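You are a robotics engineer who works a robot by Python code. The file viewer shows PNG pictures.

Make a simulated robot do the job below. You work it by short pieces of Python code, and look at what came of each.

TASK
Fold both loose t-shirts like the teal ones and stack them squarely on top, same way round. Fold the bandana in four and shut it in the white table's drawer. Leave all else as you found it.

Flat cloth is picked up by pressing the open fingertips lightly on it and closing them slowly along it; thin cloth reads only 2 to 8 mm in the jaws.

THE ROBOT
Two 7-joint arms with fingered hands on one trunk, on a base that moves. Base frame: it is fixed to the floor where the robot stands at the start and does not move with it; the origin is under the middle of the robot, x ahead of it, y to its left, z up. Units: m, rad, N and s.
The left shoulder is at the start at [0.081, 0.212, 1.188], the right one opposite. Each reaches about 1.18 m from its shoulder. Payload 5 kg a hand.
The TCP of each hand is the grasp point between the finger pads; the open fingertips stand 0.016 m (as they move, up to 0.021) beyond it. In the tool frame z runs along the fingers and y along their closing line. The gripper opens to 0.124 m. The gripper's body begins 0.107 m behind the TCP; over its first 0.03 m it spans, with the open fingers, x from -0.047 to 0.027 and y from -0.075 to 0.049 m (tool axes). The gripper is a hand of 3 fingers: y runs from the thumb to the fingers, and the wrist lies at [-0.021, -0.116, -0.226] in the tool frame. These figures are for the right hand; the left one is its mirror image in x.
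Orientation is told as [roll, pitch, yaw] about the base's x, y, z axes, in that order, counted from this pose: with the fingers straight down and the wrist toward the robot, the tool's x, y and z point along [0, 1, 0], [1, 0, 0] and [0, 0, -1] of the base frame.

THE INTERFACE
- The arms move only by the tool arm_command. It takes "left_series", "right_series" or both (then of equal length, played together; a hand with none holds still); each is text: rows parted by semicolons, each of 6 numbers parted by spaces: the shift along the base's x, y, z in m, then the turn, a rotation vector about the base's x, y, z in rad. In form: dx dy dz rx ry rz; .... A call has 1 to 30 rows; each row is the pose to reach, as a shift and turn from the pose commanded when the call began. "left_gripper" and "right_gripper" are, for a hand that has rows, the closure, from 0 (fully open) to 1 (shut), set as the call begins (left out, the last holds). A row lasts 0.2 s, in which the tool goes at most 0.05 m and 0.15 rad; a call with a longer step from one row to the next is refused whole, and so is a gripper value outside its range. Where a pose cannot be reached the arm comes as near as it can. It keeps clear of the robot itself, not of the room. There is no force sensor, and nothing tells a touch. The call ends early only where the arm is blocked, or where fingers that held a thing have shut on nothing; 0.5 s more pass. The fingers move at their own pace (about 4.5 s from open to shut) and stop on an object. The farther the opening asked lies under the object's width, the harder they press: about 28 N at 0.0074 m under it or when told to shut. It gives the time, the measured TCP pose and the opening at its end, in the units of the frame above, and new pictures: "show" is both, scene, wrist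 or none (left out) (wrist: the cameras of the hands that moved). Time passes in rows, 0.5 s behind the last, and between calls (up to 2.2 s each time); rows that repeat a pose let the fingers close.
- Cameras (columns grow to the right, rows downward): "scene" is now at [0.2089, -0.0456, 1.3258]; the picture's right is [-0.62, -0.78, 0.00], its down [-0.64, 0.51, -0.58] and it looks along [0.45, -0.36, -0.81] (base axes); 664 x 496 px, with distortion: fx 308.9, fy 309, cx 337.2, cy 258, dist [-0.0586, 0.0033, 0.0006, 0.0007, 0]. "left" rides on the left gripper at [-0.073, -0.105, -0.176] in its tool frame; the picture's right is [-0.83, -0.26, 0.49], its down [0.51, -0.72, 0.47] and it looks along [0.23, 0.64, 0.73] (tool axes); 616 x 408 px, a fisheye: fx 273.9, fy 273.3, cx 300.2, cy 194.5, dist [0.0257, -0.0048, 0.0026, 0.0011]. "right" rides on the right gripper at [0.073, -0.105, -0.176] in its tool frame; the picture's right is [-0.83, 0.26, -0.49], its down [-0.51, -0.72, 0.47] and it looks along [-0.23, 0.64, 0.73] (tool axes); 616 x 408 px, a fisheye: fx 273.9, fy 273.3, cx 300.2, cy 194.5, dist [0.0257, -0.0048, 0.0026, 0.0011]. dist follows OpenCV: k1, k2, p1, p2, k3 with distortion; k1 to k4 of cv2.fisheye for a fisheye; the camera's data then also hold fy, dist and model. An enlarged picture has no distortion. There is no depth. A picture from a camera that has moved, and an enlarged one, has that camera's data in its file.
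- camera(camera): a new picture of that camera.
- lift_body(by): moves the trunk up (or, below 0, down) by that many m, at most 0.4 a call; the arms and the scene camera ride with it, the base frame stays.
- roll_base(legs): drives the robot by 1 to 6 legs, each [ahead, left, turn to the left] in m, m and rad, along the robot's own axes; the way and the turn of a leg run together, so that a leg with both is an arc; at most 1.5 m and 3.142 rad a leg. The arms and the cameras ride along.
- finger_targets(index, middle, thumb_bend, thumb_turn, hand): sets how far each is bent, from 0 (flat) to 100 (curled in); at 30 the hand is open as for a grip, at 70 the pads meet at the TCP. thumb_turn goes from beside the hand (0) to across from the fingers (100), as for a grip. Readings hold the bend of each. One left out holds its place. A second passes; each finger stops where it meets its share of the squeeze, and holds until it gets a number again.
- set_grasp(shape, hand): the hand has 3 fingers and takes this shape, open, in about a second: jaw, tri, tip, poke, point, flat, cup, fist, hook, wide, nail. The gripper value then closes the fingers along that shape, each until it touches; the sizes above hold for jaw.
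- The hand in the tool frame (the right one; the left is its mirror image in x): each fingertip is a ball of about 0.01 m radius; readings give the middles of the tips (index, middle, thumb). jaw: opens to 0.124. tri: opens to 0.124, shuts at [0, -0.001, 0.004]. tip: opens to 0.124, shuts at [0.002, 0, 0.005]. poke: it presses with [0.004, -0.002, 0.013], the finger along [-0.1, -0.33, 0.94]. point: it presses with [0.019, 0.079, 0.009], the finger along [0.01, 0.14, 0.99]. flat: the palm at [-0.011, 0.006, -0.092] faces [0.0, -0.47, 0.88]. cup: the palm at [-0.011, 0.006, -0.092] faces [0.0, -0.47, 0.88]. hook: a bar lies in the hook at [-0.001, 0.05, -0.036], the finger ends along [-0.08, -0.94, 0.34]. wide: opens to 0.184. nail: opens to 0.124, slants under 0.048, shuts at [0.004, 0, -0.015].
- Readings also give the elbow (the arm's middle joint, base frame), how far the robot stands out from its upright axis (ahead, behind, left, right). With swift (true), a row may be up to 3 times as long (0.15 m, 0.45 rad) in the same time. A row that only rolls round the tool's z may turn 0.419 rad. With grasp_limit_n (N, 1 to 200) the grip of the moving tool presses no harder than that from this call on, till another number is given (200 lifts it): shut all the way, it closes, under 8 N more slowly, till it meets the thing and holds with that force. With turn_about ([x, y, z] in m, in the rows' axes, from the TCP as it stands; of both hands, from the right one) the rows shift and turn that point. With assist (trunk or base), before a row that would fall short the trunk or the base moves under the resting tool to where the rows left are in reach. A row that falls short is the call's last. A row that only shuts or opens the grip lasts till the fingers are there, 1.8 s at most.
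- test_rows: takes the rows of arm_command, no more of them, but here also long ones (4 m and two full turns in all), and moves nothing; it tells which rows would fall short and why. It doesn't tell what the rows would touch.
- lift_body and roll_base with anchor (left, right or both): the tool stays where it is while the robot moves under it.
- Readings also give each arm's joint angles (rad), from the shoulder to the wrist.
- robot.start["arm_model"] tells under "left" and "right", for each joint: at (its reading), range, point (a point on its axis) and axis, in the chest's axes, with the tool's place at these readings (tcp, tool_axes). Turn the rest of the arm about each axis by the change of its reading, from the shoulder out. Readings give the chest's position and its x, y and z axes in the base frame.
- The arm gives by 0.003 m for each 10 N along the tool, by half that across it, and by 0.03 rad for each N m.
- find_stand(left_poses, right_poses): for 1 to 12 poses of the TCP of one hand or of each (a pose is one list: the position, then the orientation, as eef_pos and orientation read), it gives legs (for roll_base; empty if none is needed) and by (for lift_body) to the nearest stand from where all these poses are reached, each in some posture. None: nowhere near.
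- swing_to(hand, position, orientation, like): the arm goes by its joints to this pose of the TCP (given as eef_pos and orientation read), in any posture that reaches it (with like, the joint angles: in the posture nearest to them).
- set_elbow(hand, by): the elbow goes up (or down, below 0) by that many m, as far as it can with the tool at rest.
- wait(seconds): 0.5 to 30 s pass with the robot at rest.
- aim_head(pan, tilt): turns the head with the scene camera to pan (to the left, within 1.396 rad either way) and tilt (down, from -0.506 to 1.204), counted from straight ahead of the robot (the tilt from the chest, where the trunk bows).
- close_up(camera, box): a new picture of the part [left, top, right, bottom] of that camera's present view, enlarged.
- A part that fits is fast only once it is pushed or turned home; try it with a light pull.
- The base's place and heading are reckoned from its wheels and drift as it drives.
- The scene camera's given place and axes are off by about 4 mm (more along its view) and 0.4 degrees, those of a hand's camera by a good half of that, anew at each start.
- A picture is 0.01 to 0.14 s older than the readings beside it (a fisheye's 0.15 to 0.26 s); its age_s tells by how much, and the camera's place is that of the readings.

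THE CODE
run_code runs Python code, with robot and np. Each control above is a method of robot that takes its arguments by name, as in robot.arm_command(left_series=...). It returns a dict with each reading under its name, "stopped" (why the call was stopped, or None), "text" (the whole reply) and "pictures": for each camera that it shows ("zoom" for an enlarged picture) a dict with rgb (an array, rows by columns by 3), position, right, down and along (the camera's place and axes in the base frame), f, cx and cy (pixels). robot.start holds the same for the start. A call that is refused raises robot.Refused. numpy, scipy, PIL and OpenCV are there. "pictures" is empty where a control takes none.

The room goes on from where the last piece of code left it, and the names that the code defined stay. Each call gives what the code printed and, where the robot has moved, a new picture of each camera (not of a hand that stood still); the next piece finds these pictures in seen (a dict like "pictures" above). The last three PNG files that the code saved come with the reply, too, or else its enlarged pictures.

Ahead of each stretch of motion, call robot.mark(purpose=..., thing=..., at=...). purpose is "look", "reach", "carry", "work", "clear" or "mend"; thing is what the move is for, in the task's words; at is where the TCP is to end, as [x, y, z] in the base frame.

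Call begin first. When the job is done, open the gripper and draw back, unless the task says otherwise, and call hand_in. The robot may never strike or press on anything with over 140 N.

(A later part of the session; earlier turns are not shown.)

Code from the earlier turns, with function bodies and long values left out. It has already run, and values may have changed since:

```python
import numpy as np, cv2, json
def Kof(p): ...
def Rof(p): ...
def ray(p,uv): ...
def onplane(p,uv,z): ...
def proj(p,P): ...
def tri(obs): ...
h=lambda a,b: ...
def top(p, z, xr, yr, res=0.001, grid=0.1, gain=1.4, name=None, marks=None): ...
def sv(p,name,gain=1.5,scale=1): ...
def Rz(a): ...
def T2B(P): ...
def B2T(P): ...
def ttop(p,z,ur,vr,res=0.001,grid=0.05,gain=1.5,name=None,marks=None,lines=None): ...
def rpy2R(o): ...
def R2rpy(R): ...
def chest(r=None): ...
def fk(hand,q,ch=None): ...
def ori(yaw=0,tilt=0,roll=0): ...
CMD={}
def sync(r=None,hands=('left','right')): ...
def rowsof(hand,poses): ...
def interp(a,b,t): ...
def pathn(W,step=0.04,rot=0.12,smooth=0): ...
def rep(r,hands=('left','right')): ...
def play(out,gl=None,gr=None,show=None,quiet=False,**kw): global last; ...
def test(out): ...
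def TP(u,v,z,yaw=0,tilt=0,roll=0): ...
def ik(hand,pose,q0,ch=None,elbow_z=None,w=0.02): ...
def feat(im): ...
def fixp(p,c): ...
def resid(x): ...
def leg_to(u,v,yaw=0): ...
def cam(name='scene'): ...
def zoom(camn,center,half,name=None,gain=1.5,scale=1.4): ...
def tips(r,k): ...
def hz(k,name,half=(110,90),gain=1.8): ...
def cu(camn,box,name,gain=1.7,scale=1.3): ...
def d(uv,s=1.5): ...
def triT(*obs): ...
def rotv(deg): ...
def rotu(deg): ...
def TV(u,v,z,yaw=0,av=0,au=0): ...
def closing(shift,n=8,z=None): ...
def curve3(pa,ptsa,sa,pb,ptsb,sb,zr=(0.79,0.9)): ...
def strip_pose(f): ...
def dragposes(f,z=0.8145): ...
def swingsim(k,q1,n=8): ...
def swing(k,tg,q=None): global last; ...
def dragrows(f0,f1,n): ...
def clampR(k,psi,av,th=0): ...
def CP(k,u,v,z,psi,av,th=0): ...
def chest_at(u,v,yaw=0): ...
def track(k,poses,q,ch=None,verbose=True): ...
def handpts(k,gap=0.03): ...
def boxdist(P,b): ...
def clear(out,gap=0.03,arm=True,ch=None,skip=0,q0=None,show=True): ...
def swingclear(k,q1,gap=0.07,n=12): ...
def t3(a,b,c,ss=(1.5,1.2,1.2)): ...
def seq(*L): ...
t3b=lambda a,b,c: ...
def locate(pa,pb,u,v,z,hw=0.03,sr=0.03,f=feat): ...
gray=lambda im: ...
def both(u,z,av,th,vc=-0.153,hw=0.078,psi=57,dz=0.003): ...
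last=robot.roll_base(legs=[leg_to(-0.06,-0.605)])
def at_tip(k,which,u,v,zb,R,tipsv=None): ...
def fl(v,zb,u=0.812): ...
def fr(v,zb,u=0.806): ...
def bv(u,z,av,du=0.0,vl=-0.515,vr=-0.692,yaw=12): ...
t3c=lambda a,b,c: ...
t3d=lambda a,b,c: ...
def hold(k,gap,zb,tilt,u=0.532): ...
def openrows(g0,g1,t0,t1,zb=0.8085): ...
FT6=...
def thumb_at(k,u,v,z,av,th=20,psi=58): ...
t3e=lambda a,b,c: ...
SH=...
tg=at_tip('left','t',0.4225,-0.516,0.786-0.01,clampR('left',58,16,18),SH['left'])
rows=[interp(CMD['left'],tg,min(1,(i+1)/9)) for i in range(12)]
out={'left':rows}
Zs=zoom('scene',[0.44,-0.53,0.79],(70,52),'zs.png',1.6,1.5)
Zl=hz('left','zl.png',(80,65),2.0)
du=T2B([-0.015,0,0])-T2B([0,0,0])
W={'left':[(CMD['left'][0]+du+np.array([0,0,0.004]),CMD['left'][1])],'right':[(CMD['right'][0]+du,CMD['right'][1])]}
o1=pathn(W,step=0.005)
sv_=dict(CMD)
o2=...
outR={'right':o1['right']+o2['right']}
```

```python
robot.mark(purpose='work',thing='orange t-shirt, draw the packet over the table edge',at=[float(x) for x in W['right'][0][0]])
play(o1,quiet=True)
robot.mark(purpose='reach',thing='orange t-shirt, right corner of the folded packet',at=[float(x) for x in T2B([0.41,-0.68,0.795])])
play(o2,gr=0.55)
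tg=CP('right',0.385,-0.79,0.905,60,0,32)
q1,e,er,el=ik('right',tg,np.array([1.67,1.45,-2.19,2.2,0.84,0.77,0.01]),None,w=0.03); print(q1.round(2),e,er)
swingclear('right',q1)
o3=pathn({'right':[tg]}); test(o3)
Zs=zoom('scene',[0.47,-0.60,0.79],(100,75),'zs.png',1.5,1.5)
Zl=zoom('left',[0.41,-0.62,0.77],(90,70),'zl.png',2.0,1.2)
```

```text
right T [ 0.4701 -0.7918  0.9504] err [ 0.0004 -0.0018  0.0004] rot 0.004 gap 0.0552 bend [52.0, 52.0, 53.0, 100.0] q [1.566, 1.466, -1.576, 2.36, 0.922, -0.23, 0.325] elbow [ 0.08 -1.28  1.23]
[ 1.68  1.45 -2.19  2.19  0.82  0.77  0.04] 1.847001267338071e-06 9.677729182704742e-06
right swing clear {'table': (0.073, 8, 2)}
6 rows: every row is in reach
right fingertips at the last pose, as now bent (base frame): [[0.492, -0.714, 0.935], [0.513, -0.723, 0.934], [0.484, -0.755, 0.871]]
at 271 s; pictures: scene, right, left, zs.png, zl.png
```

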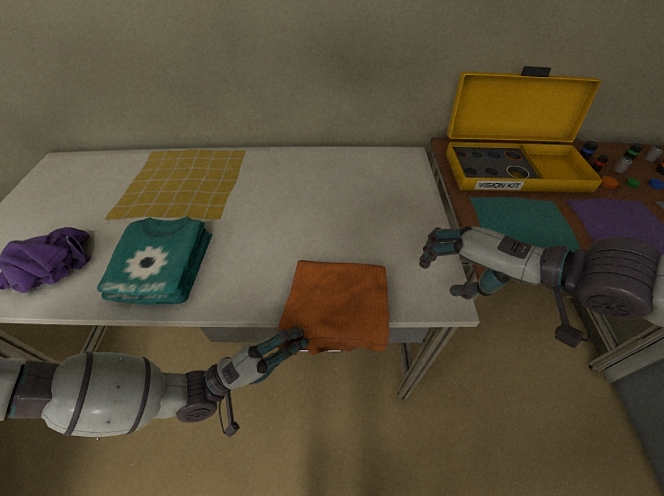

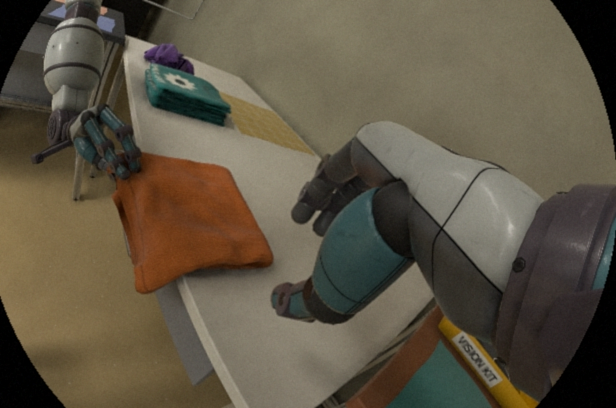

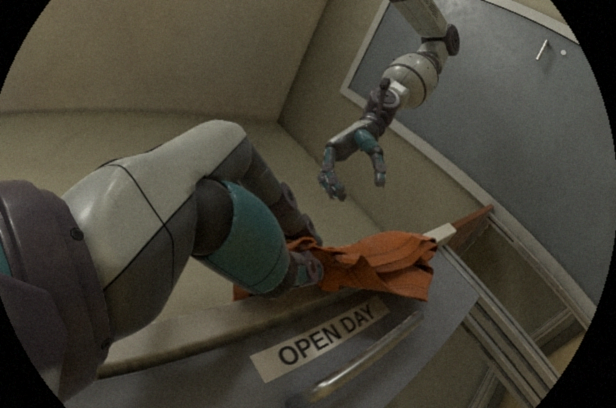

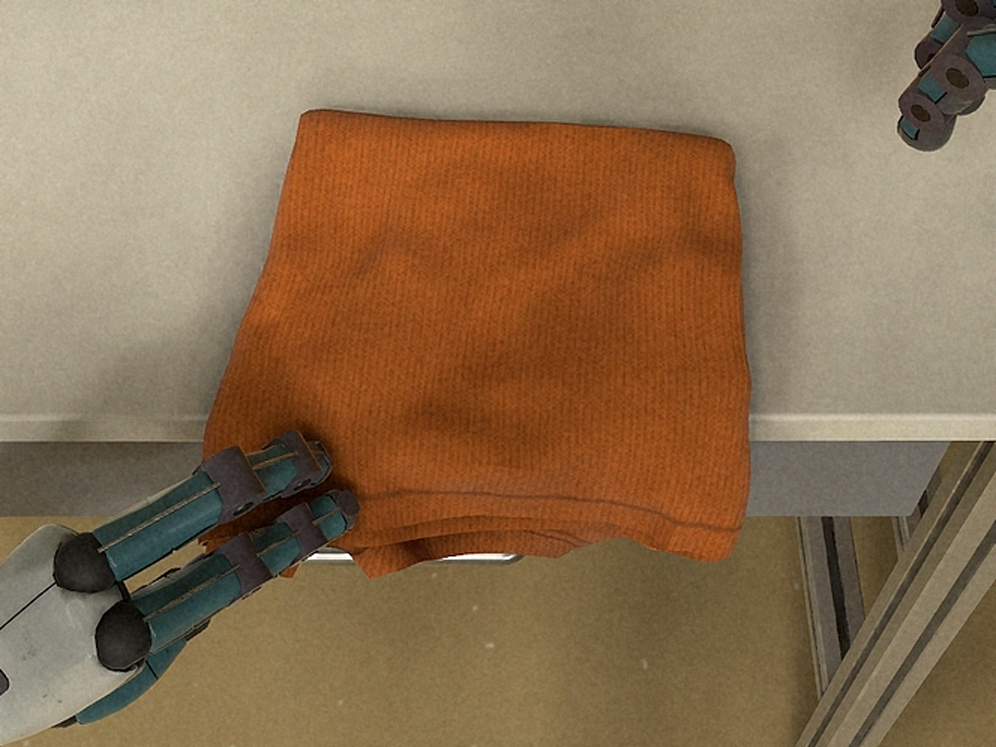

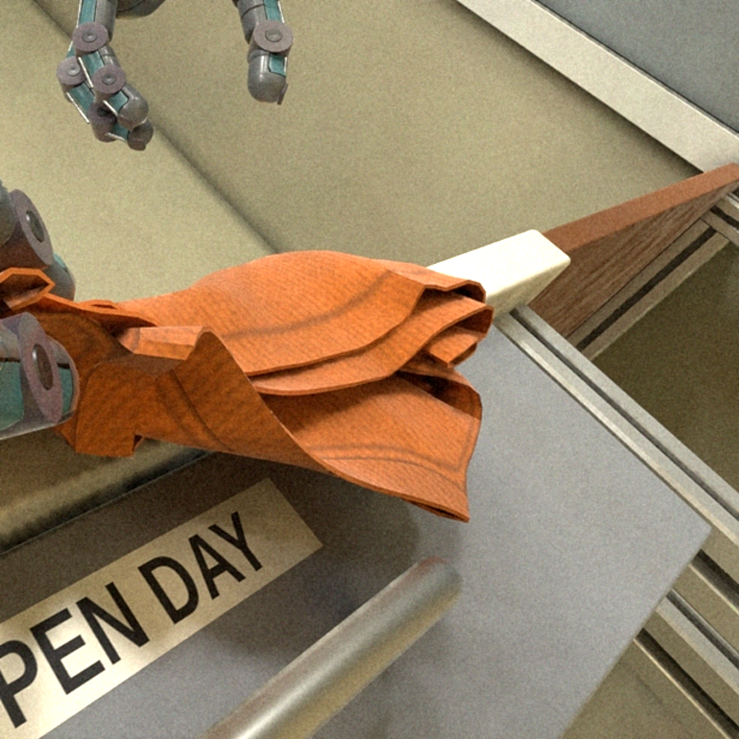

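```python
rep(last)
Zs=zoom('scene',[0.42,-0.66,0.78],(60,45),'zs.png',1.6,1.5)
Zr=zoom('right',[0.42,-0.66,0.77],(70,55),'zr.png',1.9,1.2)
Zl=zoom('left',[0.41,-0.65,0.76],(55,45),'zl.png',2.0,1.2)
```

```text
left T [ 0.404  -0.5158  0.8014] err [-0.0001 -0.0001  0.0002] rot 0.004 gap 0.0 bend [69.0, 70.0, 69.0, 100.0] q [1.262, 0.967, -1.997, 1.808, 0.873, 1.255, -0.422] elbow [ 0.21 -0.01  1.06]
right T [ 0.4701 -0.7918  0.9504] err [ 0.0004 -0.0018  0.0004] rot 0.004 gap 0.0552 bend [52.0, 52.0, 53.0, 100.0] q [1.566, 1.466, -1.576, 2.36, 0.922, -0.23, 0.325] elbow [ 0.08 -1.28  1.23]
at 271 s; pictures: zs.png, zr.png, zl.png
```

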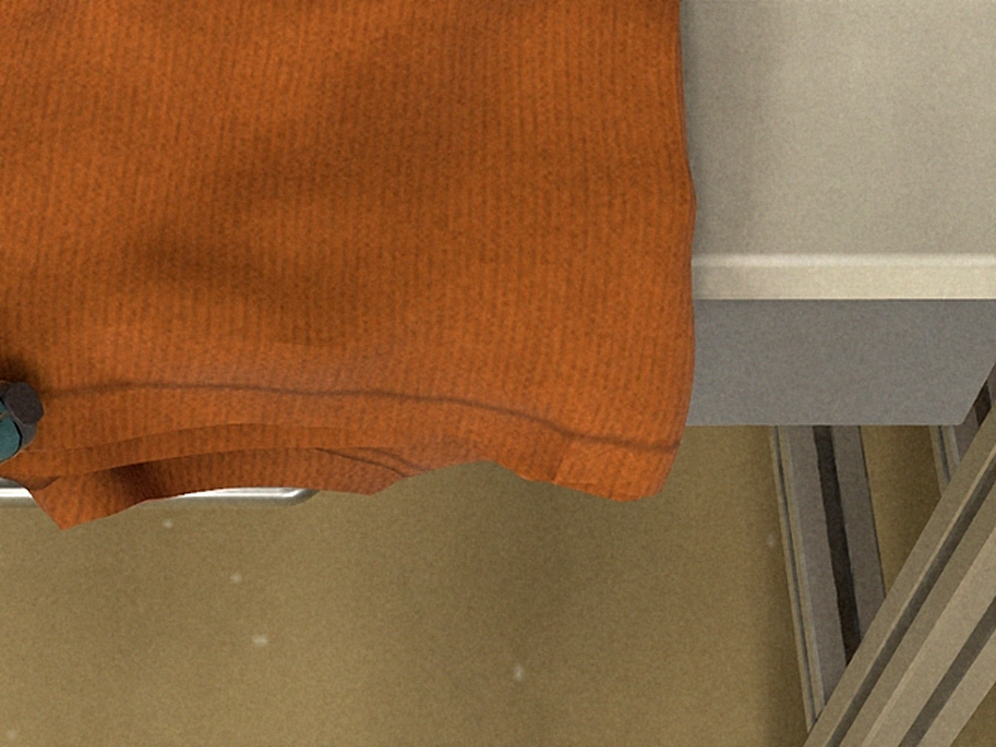

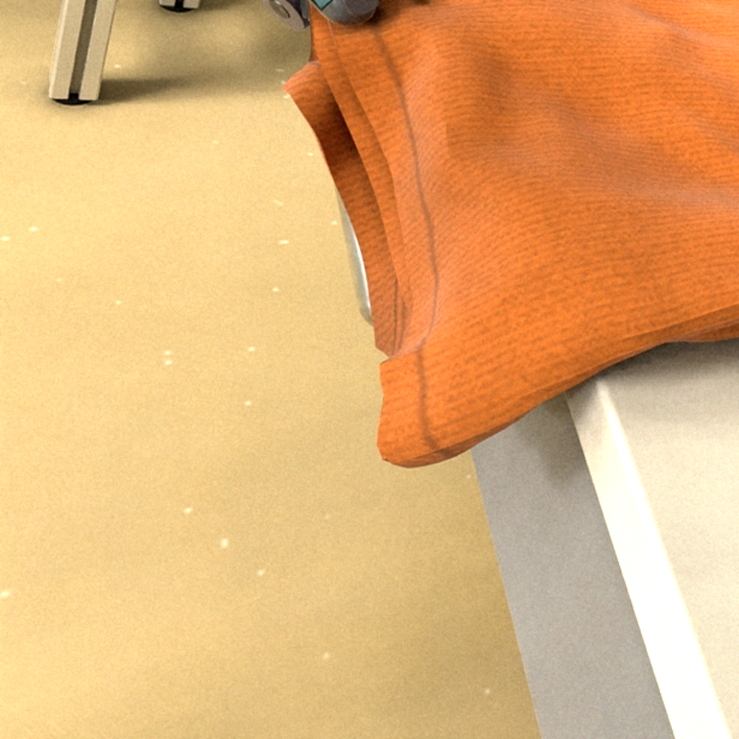

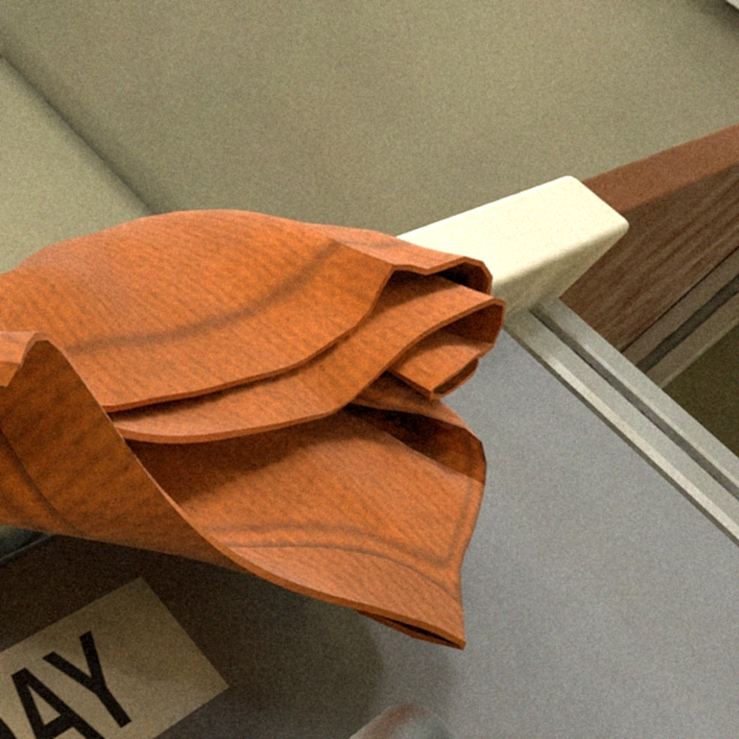

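```python
print('neck R',t3((372,494),(378,350),(465,647)))
print('hem corner R',t3((640,500),(385,462),(485,265)))
print('hem mid',t3((555,483),(381,362),(390,265)))
# shoulder corner R: only in the left camera
p=Zl; 
for name,uv in (('shoulder',(484,455)),('hem flap low',(435,395))):
    o,dv=np.array(p['position']),ray(p,[d(uv,1.2)])
    dv=np.array(dv).reshape(-1)[-3:]
    for v in (-0.66,-0.68,-0.70):
        O=B2T(o); D=B2T(o+dv)-O; t=(v-O[1])/D[1]; print(name,(O+t*D).round(3))
```

```text
neck R (array([ 0.4166, -0.6256,  0.7085]), array([0.0026, 0.0015, 0.0012]))
hem corner R (array([ 0.3977, -0.6981,  0.7563]), array([0.003 , 0.0024, 0.0014]))
hem mid (array([ 0.3983, -0.6715,  0.7662]), array([0.0035, 0.0023, 0.0017]))
shoulder [ 0.409 -0.66   0.73 ]
shoulder [ 0.421 -0.68   0.731]
shoulder [ 0.432 -0.7    0.732]
hem flap low [ 0.408 -0.66   0.742]
hem flap low [ 0.419 -0.68   0.745]
hem flap low [ 0.43  -0.7    0.747]
at 271 s; pictures: none, as the robot has not moved
```

```python
swing('right',tg,q1)
W=[thumb_at('right',0.408,-0.765,0.785,15,24),thumb_at('right',0.425,-0.742,0.745,38),thumb_at('right',0.4385,-0.715,0.742,48)]
out=pathn({'right':W},step=[0.035,0.025,0.015],rot=0.12,smooth=1)
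r=test(out); clear(out,gap=0.056)
W2=[thumb_at('right',0.4385,-0.675,0.745,48),thumb_at('right',0.425,-0.668,0.762,36),thumb_at('right',0.409,-0.667,0.781,20)]
for w in W+W2: print(B2T(w[0]), B2T(w[0]+FT6['right']@w[1].T).round(3).tolist())
o=pathn({'right':W+W2},step=0.015); test(o); clear(o,gap=0.056)
```

```text
right T [ 0.3846 -0.7902  0.9053] err [0. 0. 0.] rot 0.000 gap 0.0552 bend [52.0, 52.0, 53.0, 100.0] q [1.567, 1.463, -2.068, 2.189, 0.81, 0.766, 0.054] elbow [ 0.07 -1.28  1.22]
9 rows: every row is in reach
right fingertips at the last pose, as now bent (base frame): [[0.479, -0.635, 0.797], [0.494, -0.646, 0.811], [0.531, -0.655, 0.744]]
right clear {'table': (0.017, 4, 2), 'drawer': (0.008, 8, 2)} ik worst 0.0 q end [ 1.21  0.87 -1.95  1.54  0.6   1.52 -0.71]
[ 0.4048 -0.7536  0.8244] [[0.4, -0.732, 0.859], [0.42, -0.744, 0.864], [0.408, -0.765, 0.785]]
[ 0.405  -0.7329  0.7798] [[0.385, -0.713, 0.81], [0.401, -0.726, 0.822], [0.425, -0.742, 0.745]]
[ 0.4128 -0.7059  0.7728] [[0.388, -0.686, 0.799], [0.402, -0.699, 0.814], [0.438, -0.715, 0.742]]
[ 0.4128 -0.6659  0.7758] [[0.388, -0.646, 0.802], [0.402, -0.659, 0.817], [0.438, -0.675, 0.745]]
[ 0.4063 -0.6589  0.7975] [[0.388, -0.639, 0.828], [0.404, -0.652, 0.84], [0.425, -0.668, 0.762]]
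[ 0.4008 -0.6579  0.8203] [[0.391, -0.638, 0.855], [0.41, -0.651, 0.862], [0.409, -0.667, 0.781]]
21 rows: every row is in reach
right fingertips at the last pose, as now bent (base frame): [[0.474, -0.587, 0.853], [0.494, -0.597, 0.859], [0.496, -0.612, 0.784]]
right clear {'table': (0.012, 17, 2), 'drawer': (0.008, 15, 2)} ik worst 0.0 q end [ 1.27  0.97 -1.99  1.87  0.88  1.2  -0.51]
at 274 s; pictures: scene, right
```

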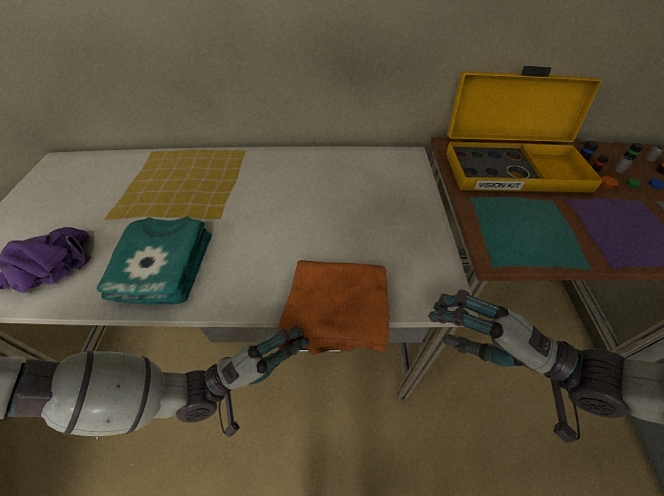

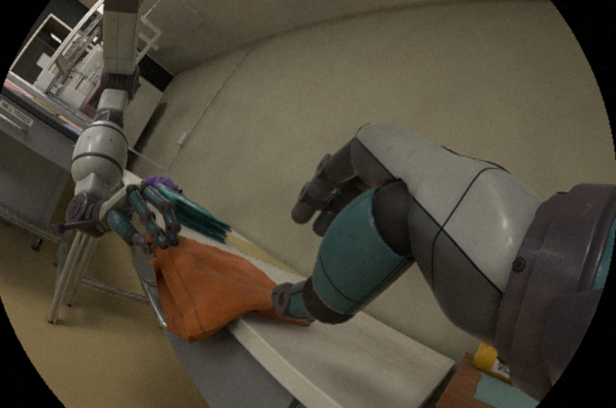

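```python
W=[thumb_at('right',0.408,-0.765,0.785,15,24),thumb_at('right',0.425,-0.742,0.745,36),thumb_at('right',0.438,-0.715,0.742,43)]
out=pathn({'right':W},step=[0.035,0.025,0.015],rot=0.12,smooth=1)
play(out)
Zs=zoom('scene',[0.42,-0.68,0.78],(60,45),'zs.png',1.6,1.5)
Zr=hz('right','zr.png',(90,70),2.0)
Zl=zoom('left',[0.42,-0.68,0.76],(55,45),'zl.png',2.0,1.2)
print(tips(last,'right'))
```

```text
right T [ 0.4154 -0.7057  0.7745] err [ 0.0003  0.0003 -0.0004] rot 0.008 gap 0.0552 bend [52.0, 52.0, 53.0, 100.0] q [1.246, 0.885, -1.995, 1.569, 0.66, 1.494, -0.667] elbow [ 0.23 -1.16  1.03]
[[ 0.3941 -0.686   0.8011]
 [ 0.4082 -0.6995  0.8136]
 [ 0.4372 -0.7148  0.7443]]
at 277 s; pictures: scene, right, zs.png, zr.png, zl.png
```

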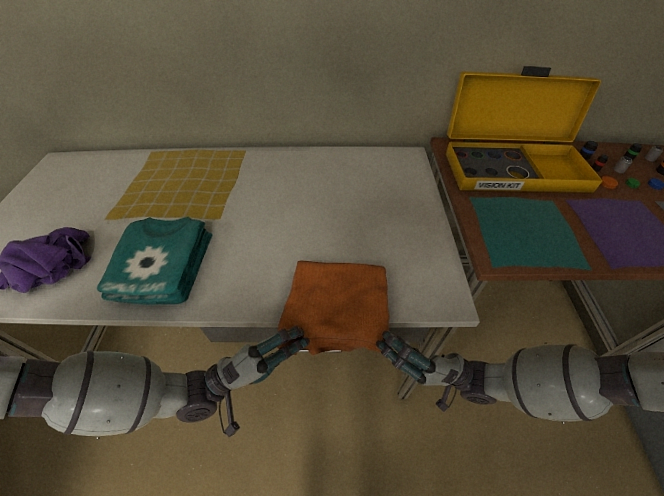

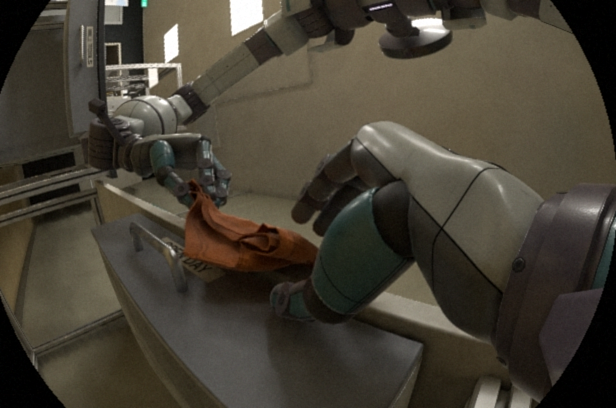

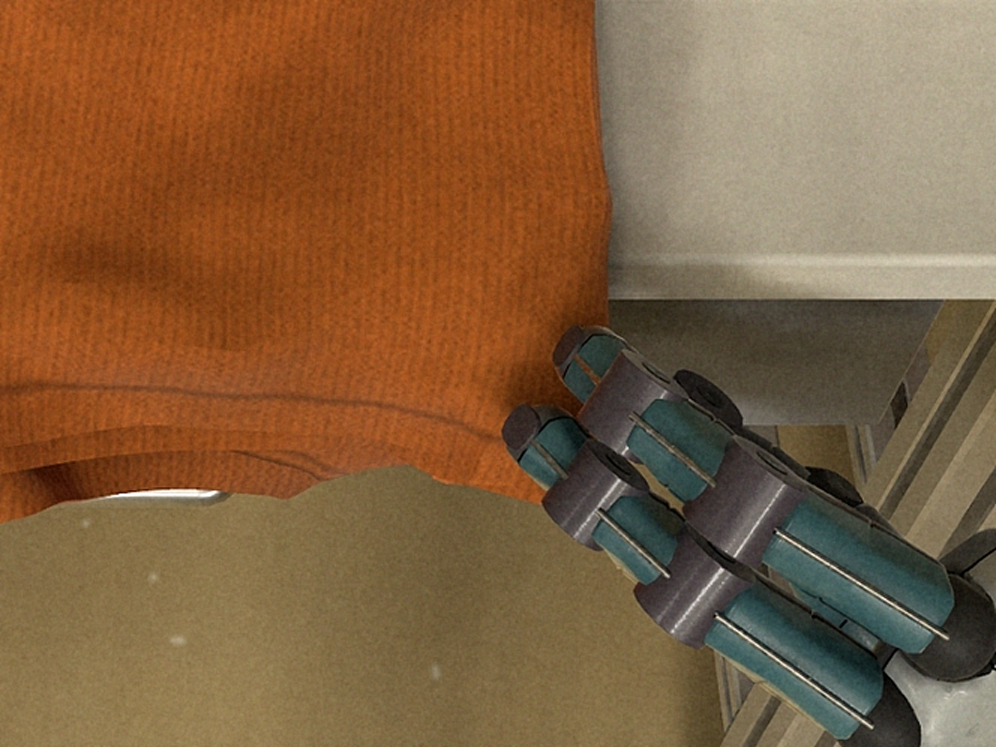

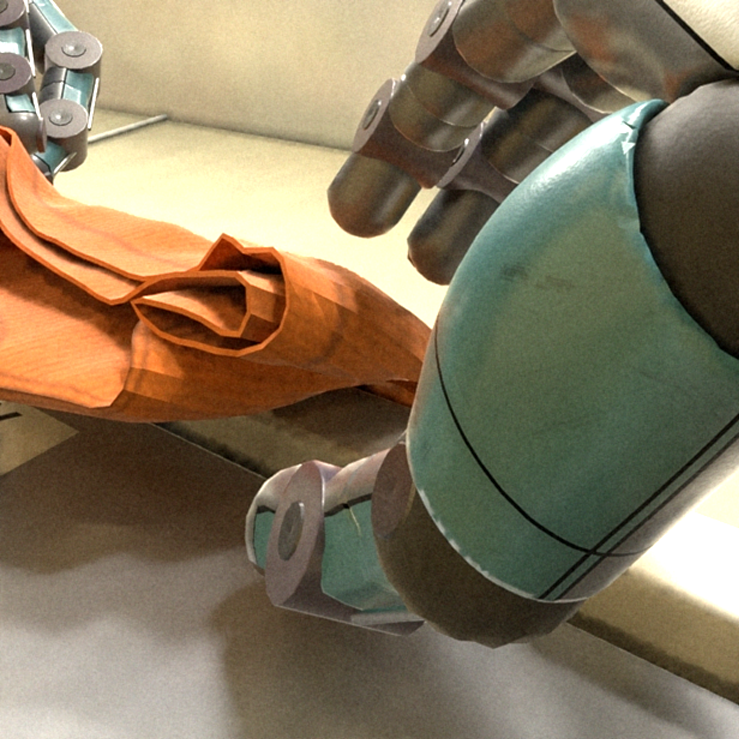

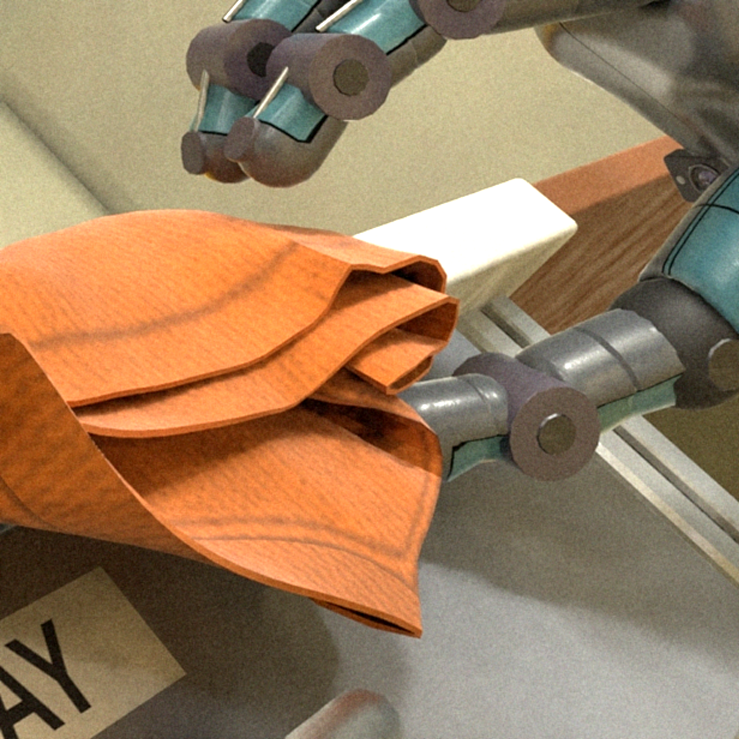

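```python
print('neck R',t3((292,498),(110,406),(420,635)))
print('shoulder R',t3(None,(140,335),(440,445)))
print('hem flap low',t3(None,(135,303),(310,398)))
print('hem R',t3(None,(287,290),(457,305)))
```

```text
neck R (array([ 0.4206, -0.6403,  0.7229]), array([0.0179, 0.0255, 0.0146]))
shoulder R (array([ 0.4093, -0.6714,  0.7362]), array([0.0062, 0.0062]))
hem flap low (array([ 0.4119, -0.6499,  0.753 ]), array([0.0035, 0.0035]))
hem R (array([ 0.399 , -0.7007,  0.7537]), array([0.0047, 0.0047]))
at 277 s; pictures: none, as the robot has not moved
```

```python
W2=[thumb_at('right',0.438,-0.660,0.745,43),thumb_at('right',0.425,-0.655,0.760,35),thumb_at('right',0.409,-0.657,0.780,20)]
o=pathn({'right':W2},step=0.014,smooth=1); test(o); clear(o,gap=0.056)
play(o)
Zs=zoom('scene',[0.42,-0.62,0.78],(80,60),'zs.png',1.6,1.5)
Zr=hz('right','zr.png',(80,65),2.0)
Zl=zoom('left',[0.41,-0.65,0.78],(55,45),'zl.png',2.0,1.2)
print(tips(last,'right'))
```

```text
9 rows: every row is in reach
right fingertips at the last pose, as now bent (base frame): [[0.473, -0.577, 0.852], [0.493, -0.588, 0.858], [0.494, -0.602, 0.782]]
right clear {'table': (0.013, 5, 2), 'drawer': (0.008, 0, 2)} ik worst 0.0 q end [ 1.29  0.95 -2.01  1.87  0.9   1.2  -0.54]
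right T [ 0.4011 -0.6484  0.8189] err [ 0.0004 -0.0004 -0.0004] rot 0.008 gap 0.0552 bend [52.0, 52.0, 53.0, 100.0] q [1.286, 0.953, -2.004, 1.873, 0.895, 1.194, -0.525] elbow [ 0.22 -1.18  1.06]
[[ 0.392  -0.6289  0.8519]
 [ 0.4099 -0.6424  0.8577]
 [ 0.4092 -0.6571  0.7811]]
at 279 s; pictures: scene, right, zs.png, zr.png, zl.png
```

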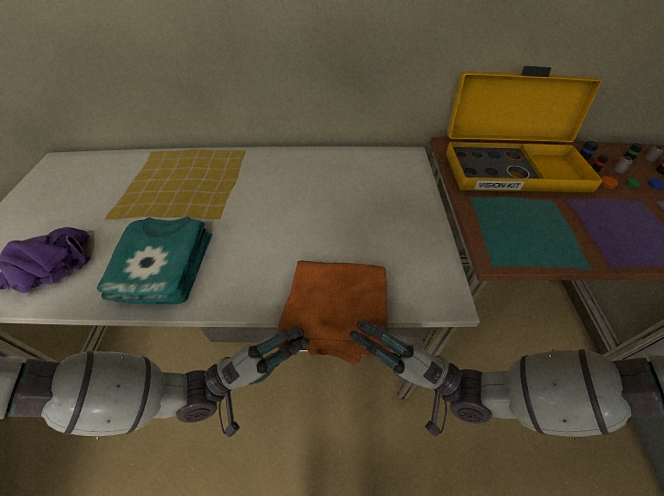

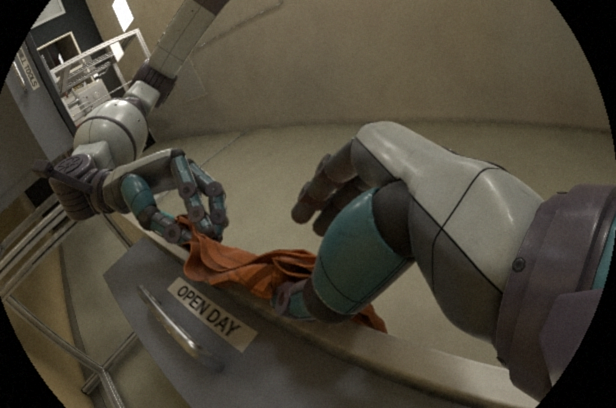

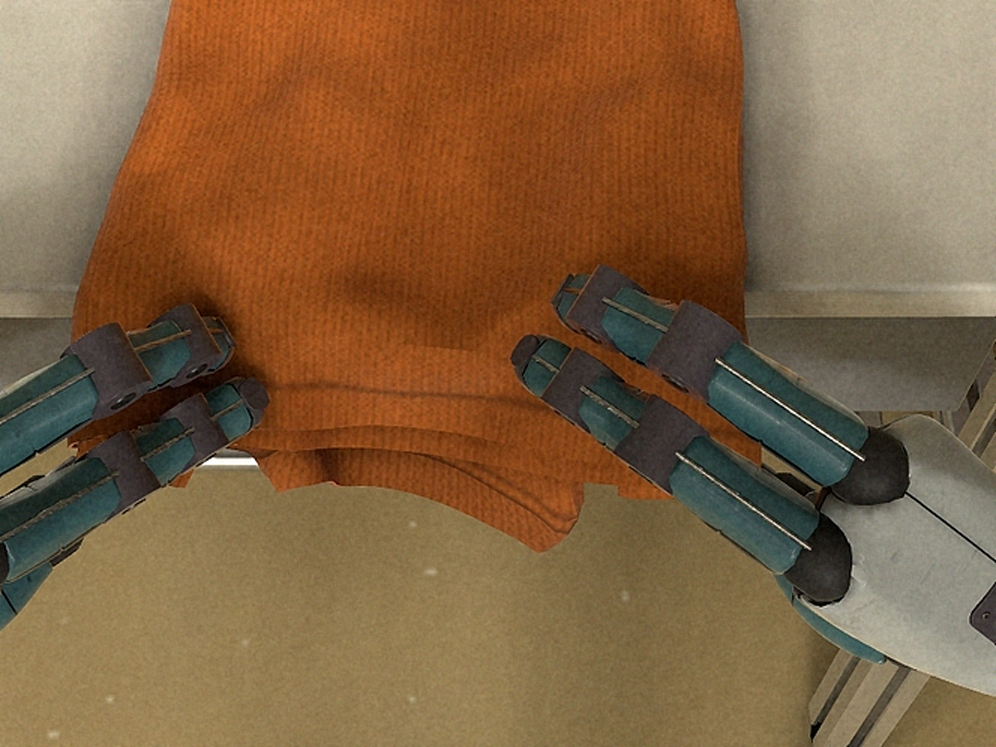

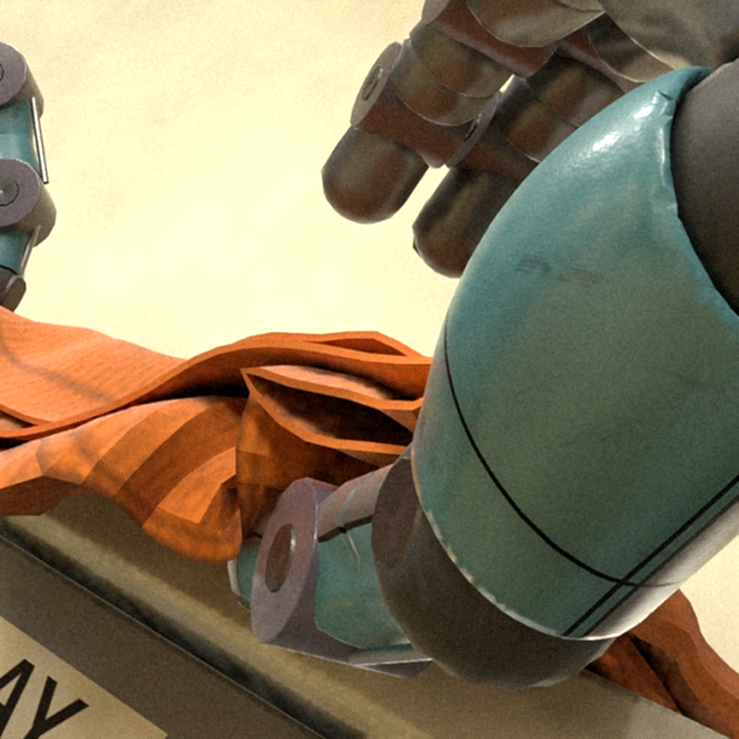

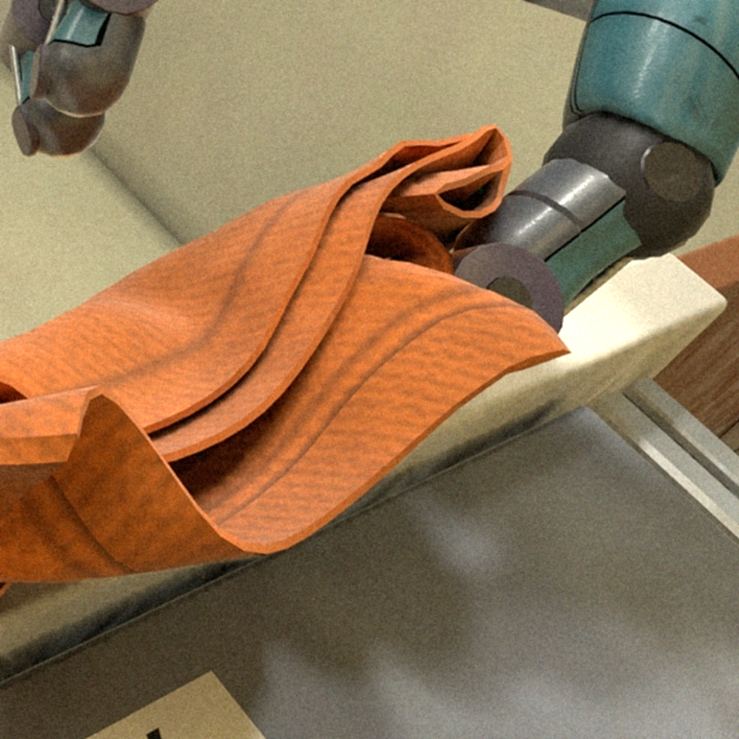

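```python
tg=at_tip('right','t',0.408,-0.657,0.789-0.01,clampR('right',58,16,18),SH['right'])
print(B2T(tg[0]),B2T(tg[0]+SH['right']@tg[1].T).round(3))
out={'right':[interp(CMD['right'],tg,min(1,(i+1)/9)) for i in range(12)]}
play(out,gr=1.0)
Zs=zoom('scene',[0.44,-0.59,0.79],(90,68),'zs.png',1.6,1.5)
Zr=hz('right','zr.png',(100,80),2.0)
Zl=zoom('left',[0.41,-0.62,0.78],(70,55),'zl.png',2.0,1.2)
print(tips(last,'right'),tips(last,'left'))
```

```text
[ 0.4046 -0.6573  0.8002] [[ 0.4   -0.646  0.807]
 [ 0.419 -0.659  0.813]
 [ 0.408 -0.657  0.789]]
right T [ 0.4051 -0.6576  0.7999] err [ 0.0006 -0.0002 -0.0003] rot 0.004 gap 0.0 bend [69.0, 70.0, 69.0, 100.0] q [1.278, 0.932, -2.021, 1.815, 0.909, 1.243, -0.468] elbow [ 0.23 -1.17  1.05]
[[ 0.4016 -0.6472  0.8021]
 [ 0.4208 -0.6589  0.809 ]
 [ 0.4101 -0.6579  0.7823]] [[ 0.3996 -0.5251  0.8036]
 [ 0.4187 -0.5142  0.8116]
 [ 0.4083 -0.5146  0.7858]]
at 283 s; pictures: scene, right, zs.png, zr.png, zl.png
```

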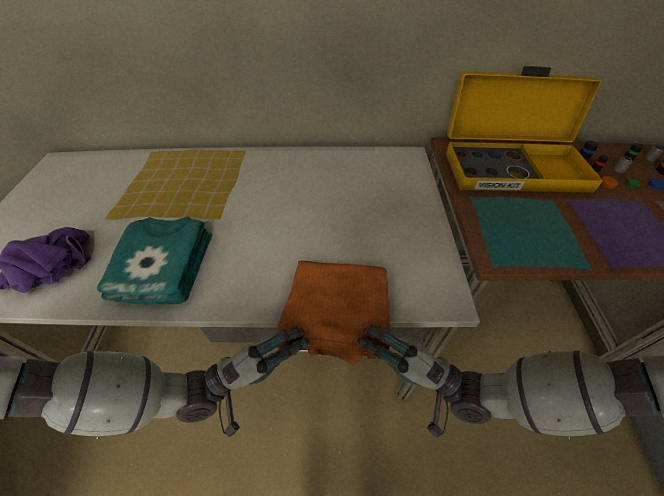

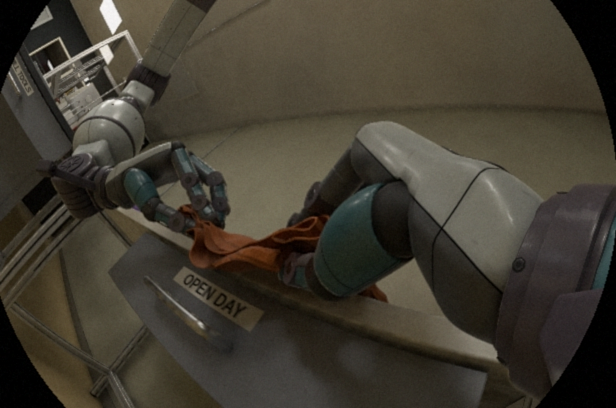

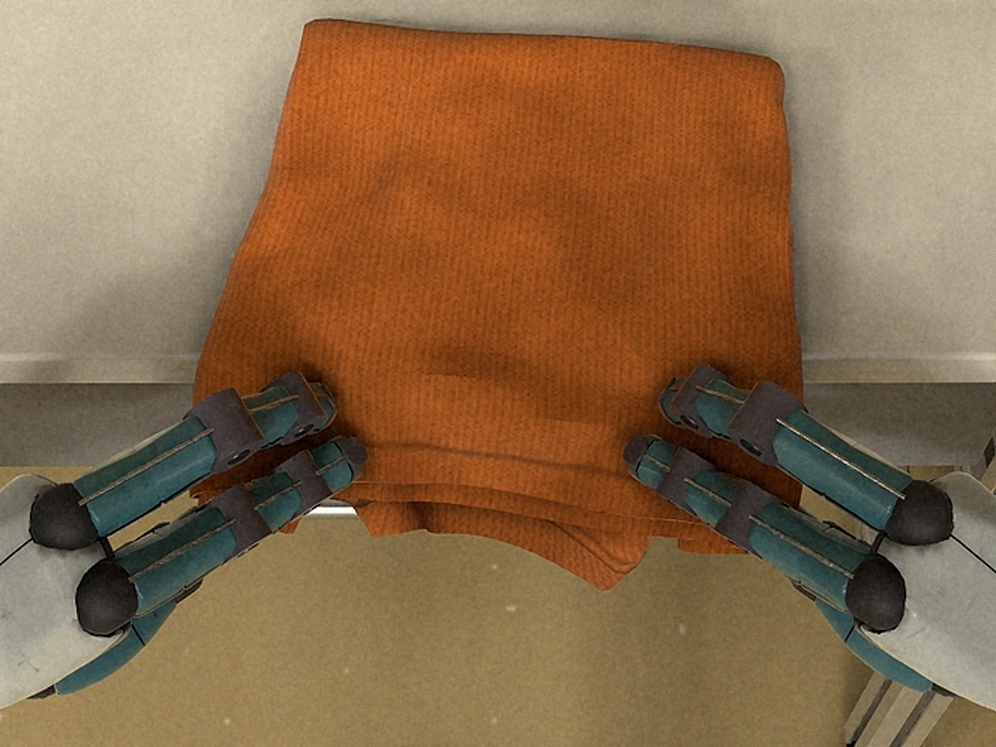

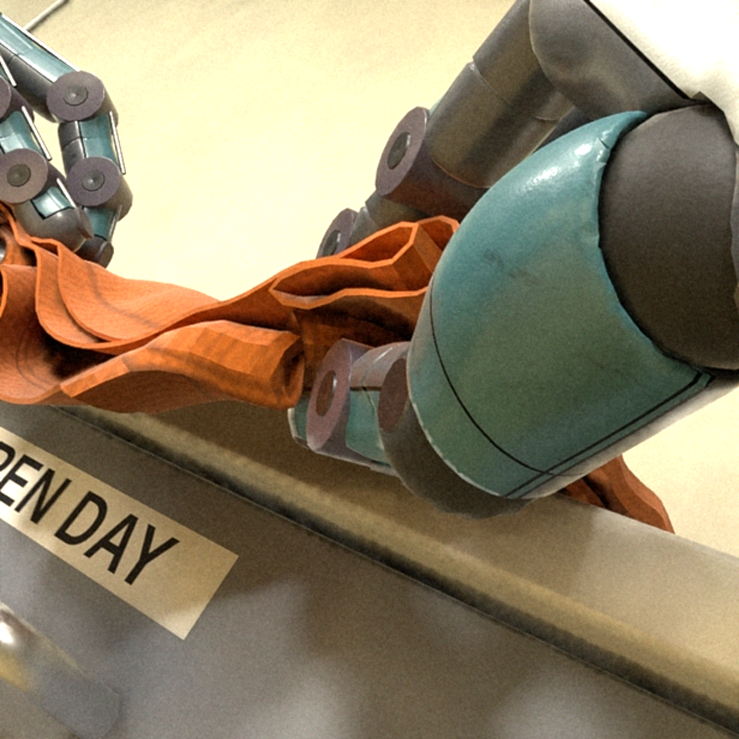

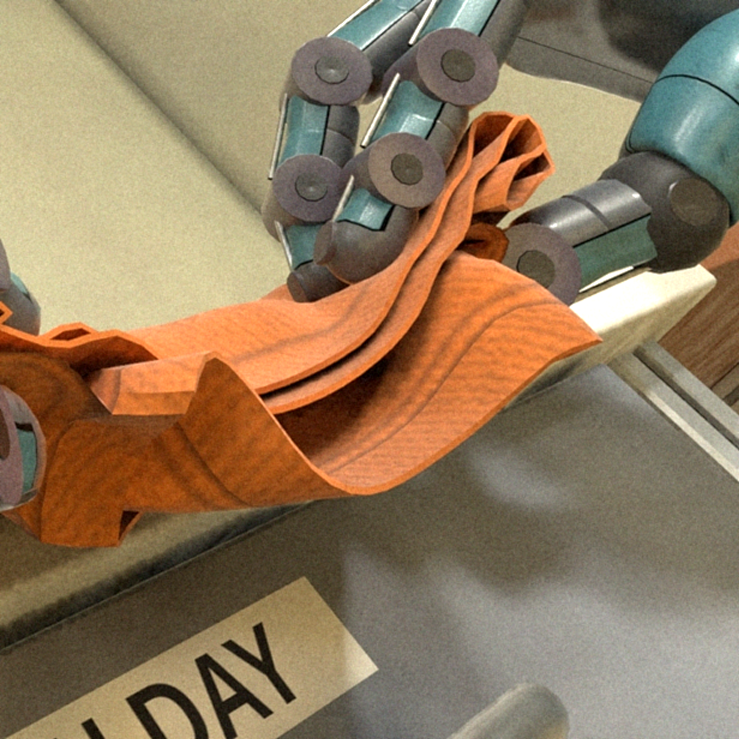

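```python
def b2(u,z,av,th,vc=-0.5865,hw=0.0715,psi=58): return both(u,z,av,th,vc=vc,hw=hw,psi=psi,dz=0.0)
Wl=seq(b2(0.408,0.83,4,16),b2(0.43,0.89,-22,12),b2(0.48,0.955,-50,8),b2(0.51,1.02,-72,5),b2(0.50,1.10,-80,5))
o=pathn(Wl,step=[0.01,0.02,0.025,0.025,0.03],rot=0.11,smooth=2); test(o); clear(o,gap=0.004)
```

```text
20 rows: every row is in reach
left fingertips at the last pose, as now bent (base frame): [[0.568, -0.458, 1.104], [0.572, -0.445, 1.086], [0.548, -0.454, 1.096]]
right fingertips at the last pose, as now bent (base frame): [[0.587, -0.58, 1.105], [0.594, -0.592, 1.084], [0.568, -0.59, 1.096]]
left clear {'table': (0.02, 0, 1), 'drawer': (0.04, 0, 2)} ik worst 0.0 q end [ 2.63  1.16 -2.53  2.39  2.83  0.25 -0.16]
right clear {'table': (0.019, 0, 1), 'drawer': (0.04, 0, 2)} ik worst 0.0 q end [ 2.61  1.1  -2.51  2.41  2.83  0.32 -0.13]
at 283 s; pictures: scene
```

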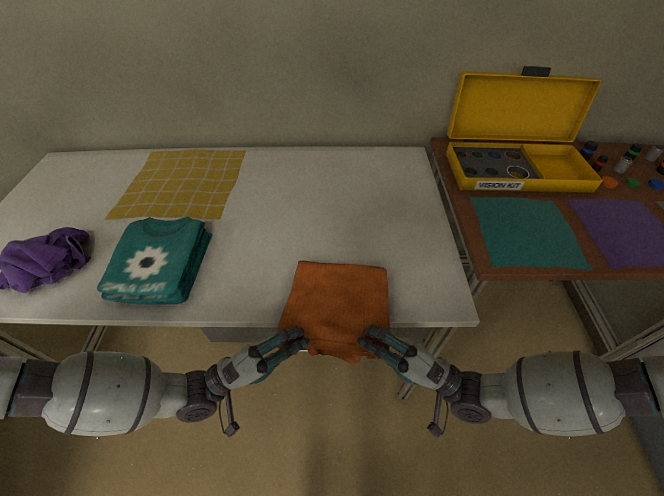

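```python
robot.mark(purpose='carry',thing='orange t-shirt, folded, onto the teal stack',at=[float(x) for x in T2B([0.69,-0.153,0.89])])
play({k:v[:13] for k,v in o.items()})
Zs=zoom('scene',[0.48,-0.59,0.88],(120,90),'zs.png',1.6,1.5)
Zr=zoom('right',[0.50,-0.58,0.88],(130,110),'zr.png',2.0,1.2)
Zl=zoom('left',[0.50,-0.60,0.88],(130,110),'zl.png',2.0,1.2)
```

```text
left T [ 0.4795 -0.515   0.9565] err [0.0005 0.0001 0.0003] rot 0.003 gap 0.0 bend [69.0, 71.0, 69.0, 100.0] q [1.616, 1.229, -1.918, 2.267, 1.758, 0.511, 0.012] elbow [0.17 0.05 1.19]
right T [ 0.4796 -0.6588  0.9557] err [ 0.0006 -0.0007 -0.0005] rot 0.006 gap 0.0 bend [70.0, 71.0, 68.0, 100.0] q [1.609, 1.19, -1.918, 2.276, 1.841, 0.539, -0.079] elbow [ 0.19 -1.24  1.18]
at 288 s; pictures: scene, right, left, zs.png, zr.png, zl.png
```

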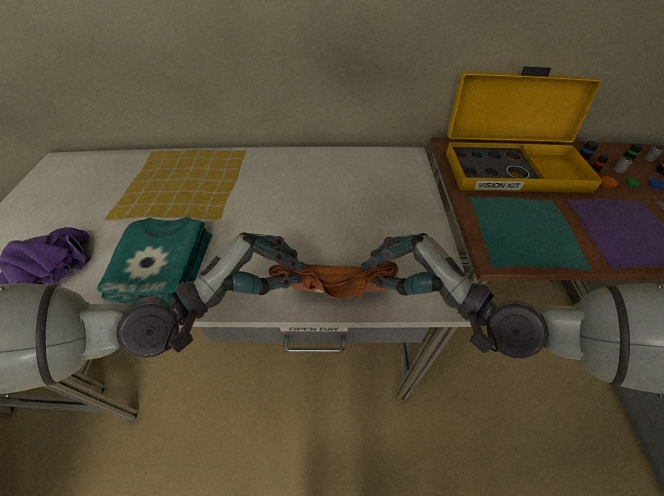

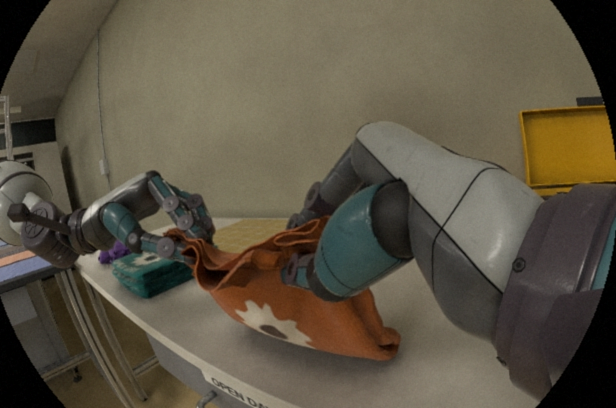

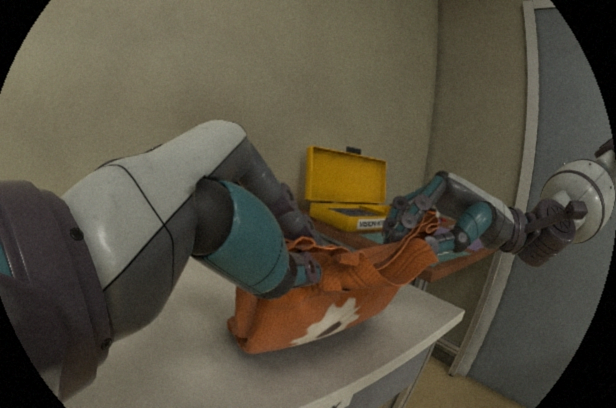

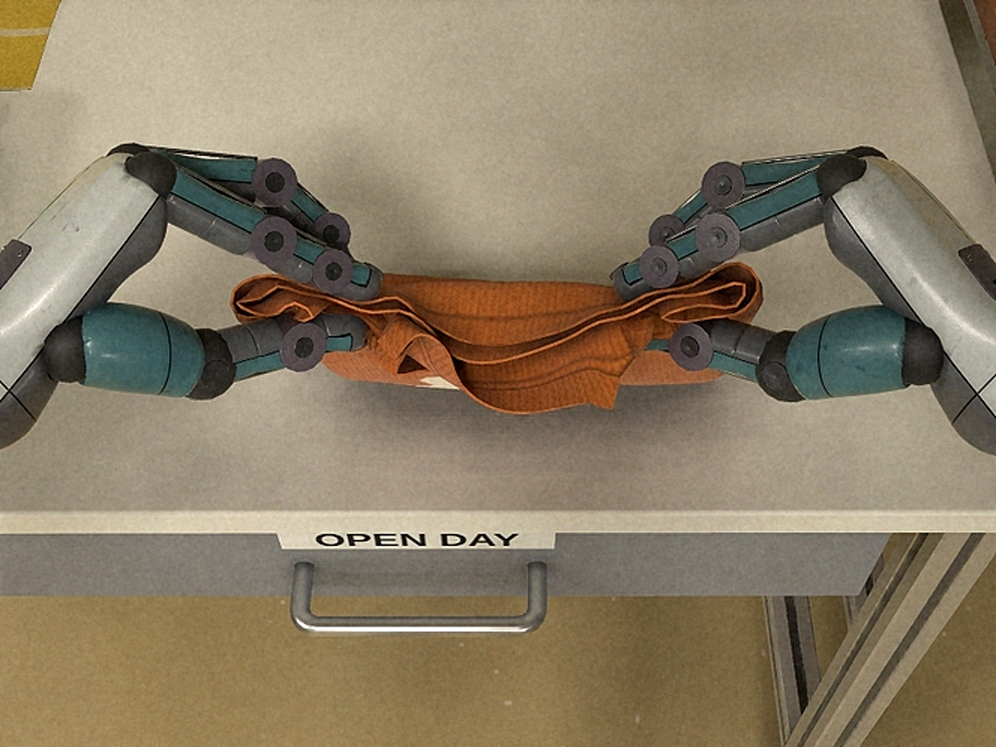

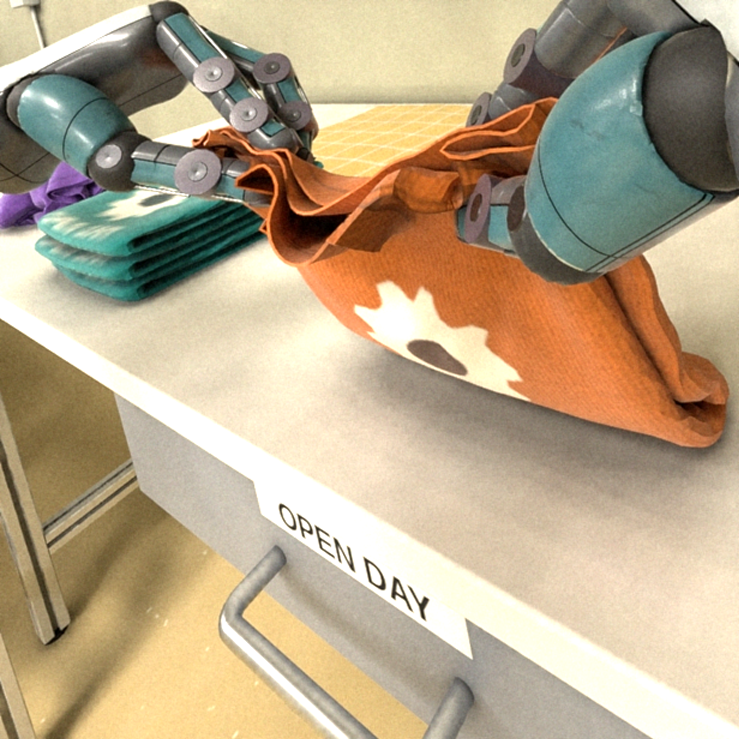

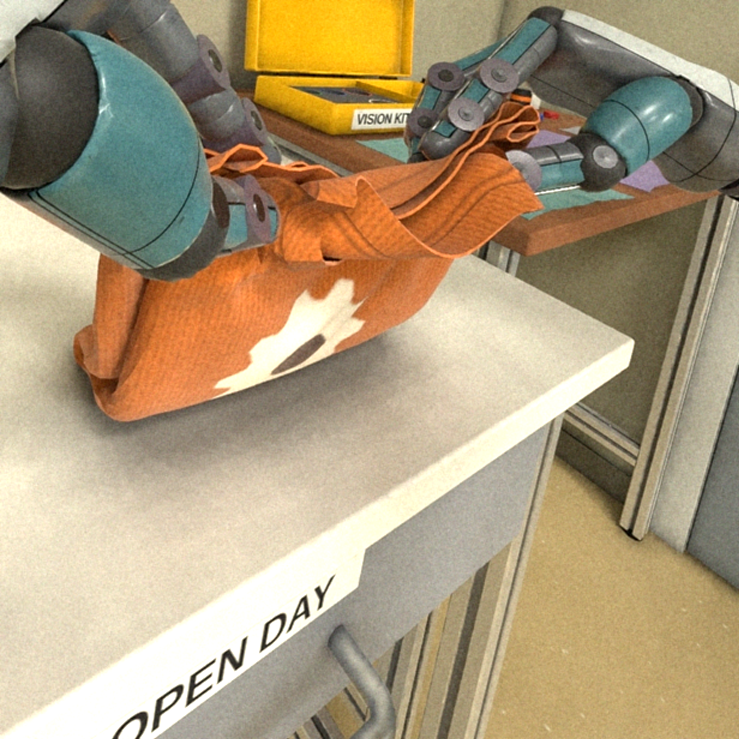

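```python
play({k:v[13:] for k,v in o.items()})
Zr=zoom('right',[0.50,-0.58,1.0],(170,140),'zr.png',2.0,1.2)
Zl=zoom('left',[0.50,-0.60,1.0],(170,140),'zl.png',2.0,1.2)
Zs=zoom('scene',[0.50,-0.59,1.0],(120,90),'zs.png',1.6,1.5)
print(leg_to(-0.06,-0.165))
```

```text
left T [ 0.4988 -0.515   1.1001] err [-0.0012 -0.0002  0.0001] rot 0.005 gap 0.0 bend [69.0, 71.0, 69.0, 100.0] q [2.63, 1.162, -2.52, 2.396, 2.882, 0.246, -0.208] elbow [0.18 0.05 1.37]
right T [ 0.4997 -0.658   1.0993] err [-0.0003 -0.0001 -0.0007] rot 0.008 gap 0.0 bend [70.0, 71.0, 68.0, 100.0] q [2.571, 1.124, -2.464, 2.405, 2.875, 0.304, -0.185] elbow [ 0.21 -1.23  1.37]
[0.0010759960801858253, 0.43352198452046253, -0.009000000000000008]
at 293 s; pictures: scene, right, left, zr.png, zl.png, zs.png
```

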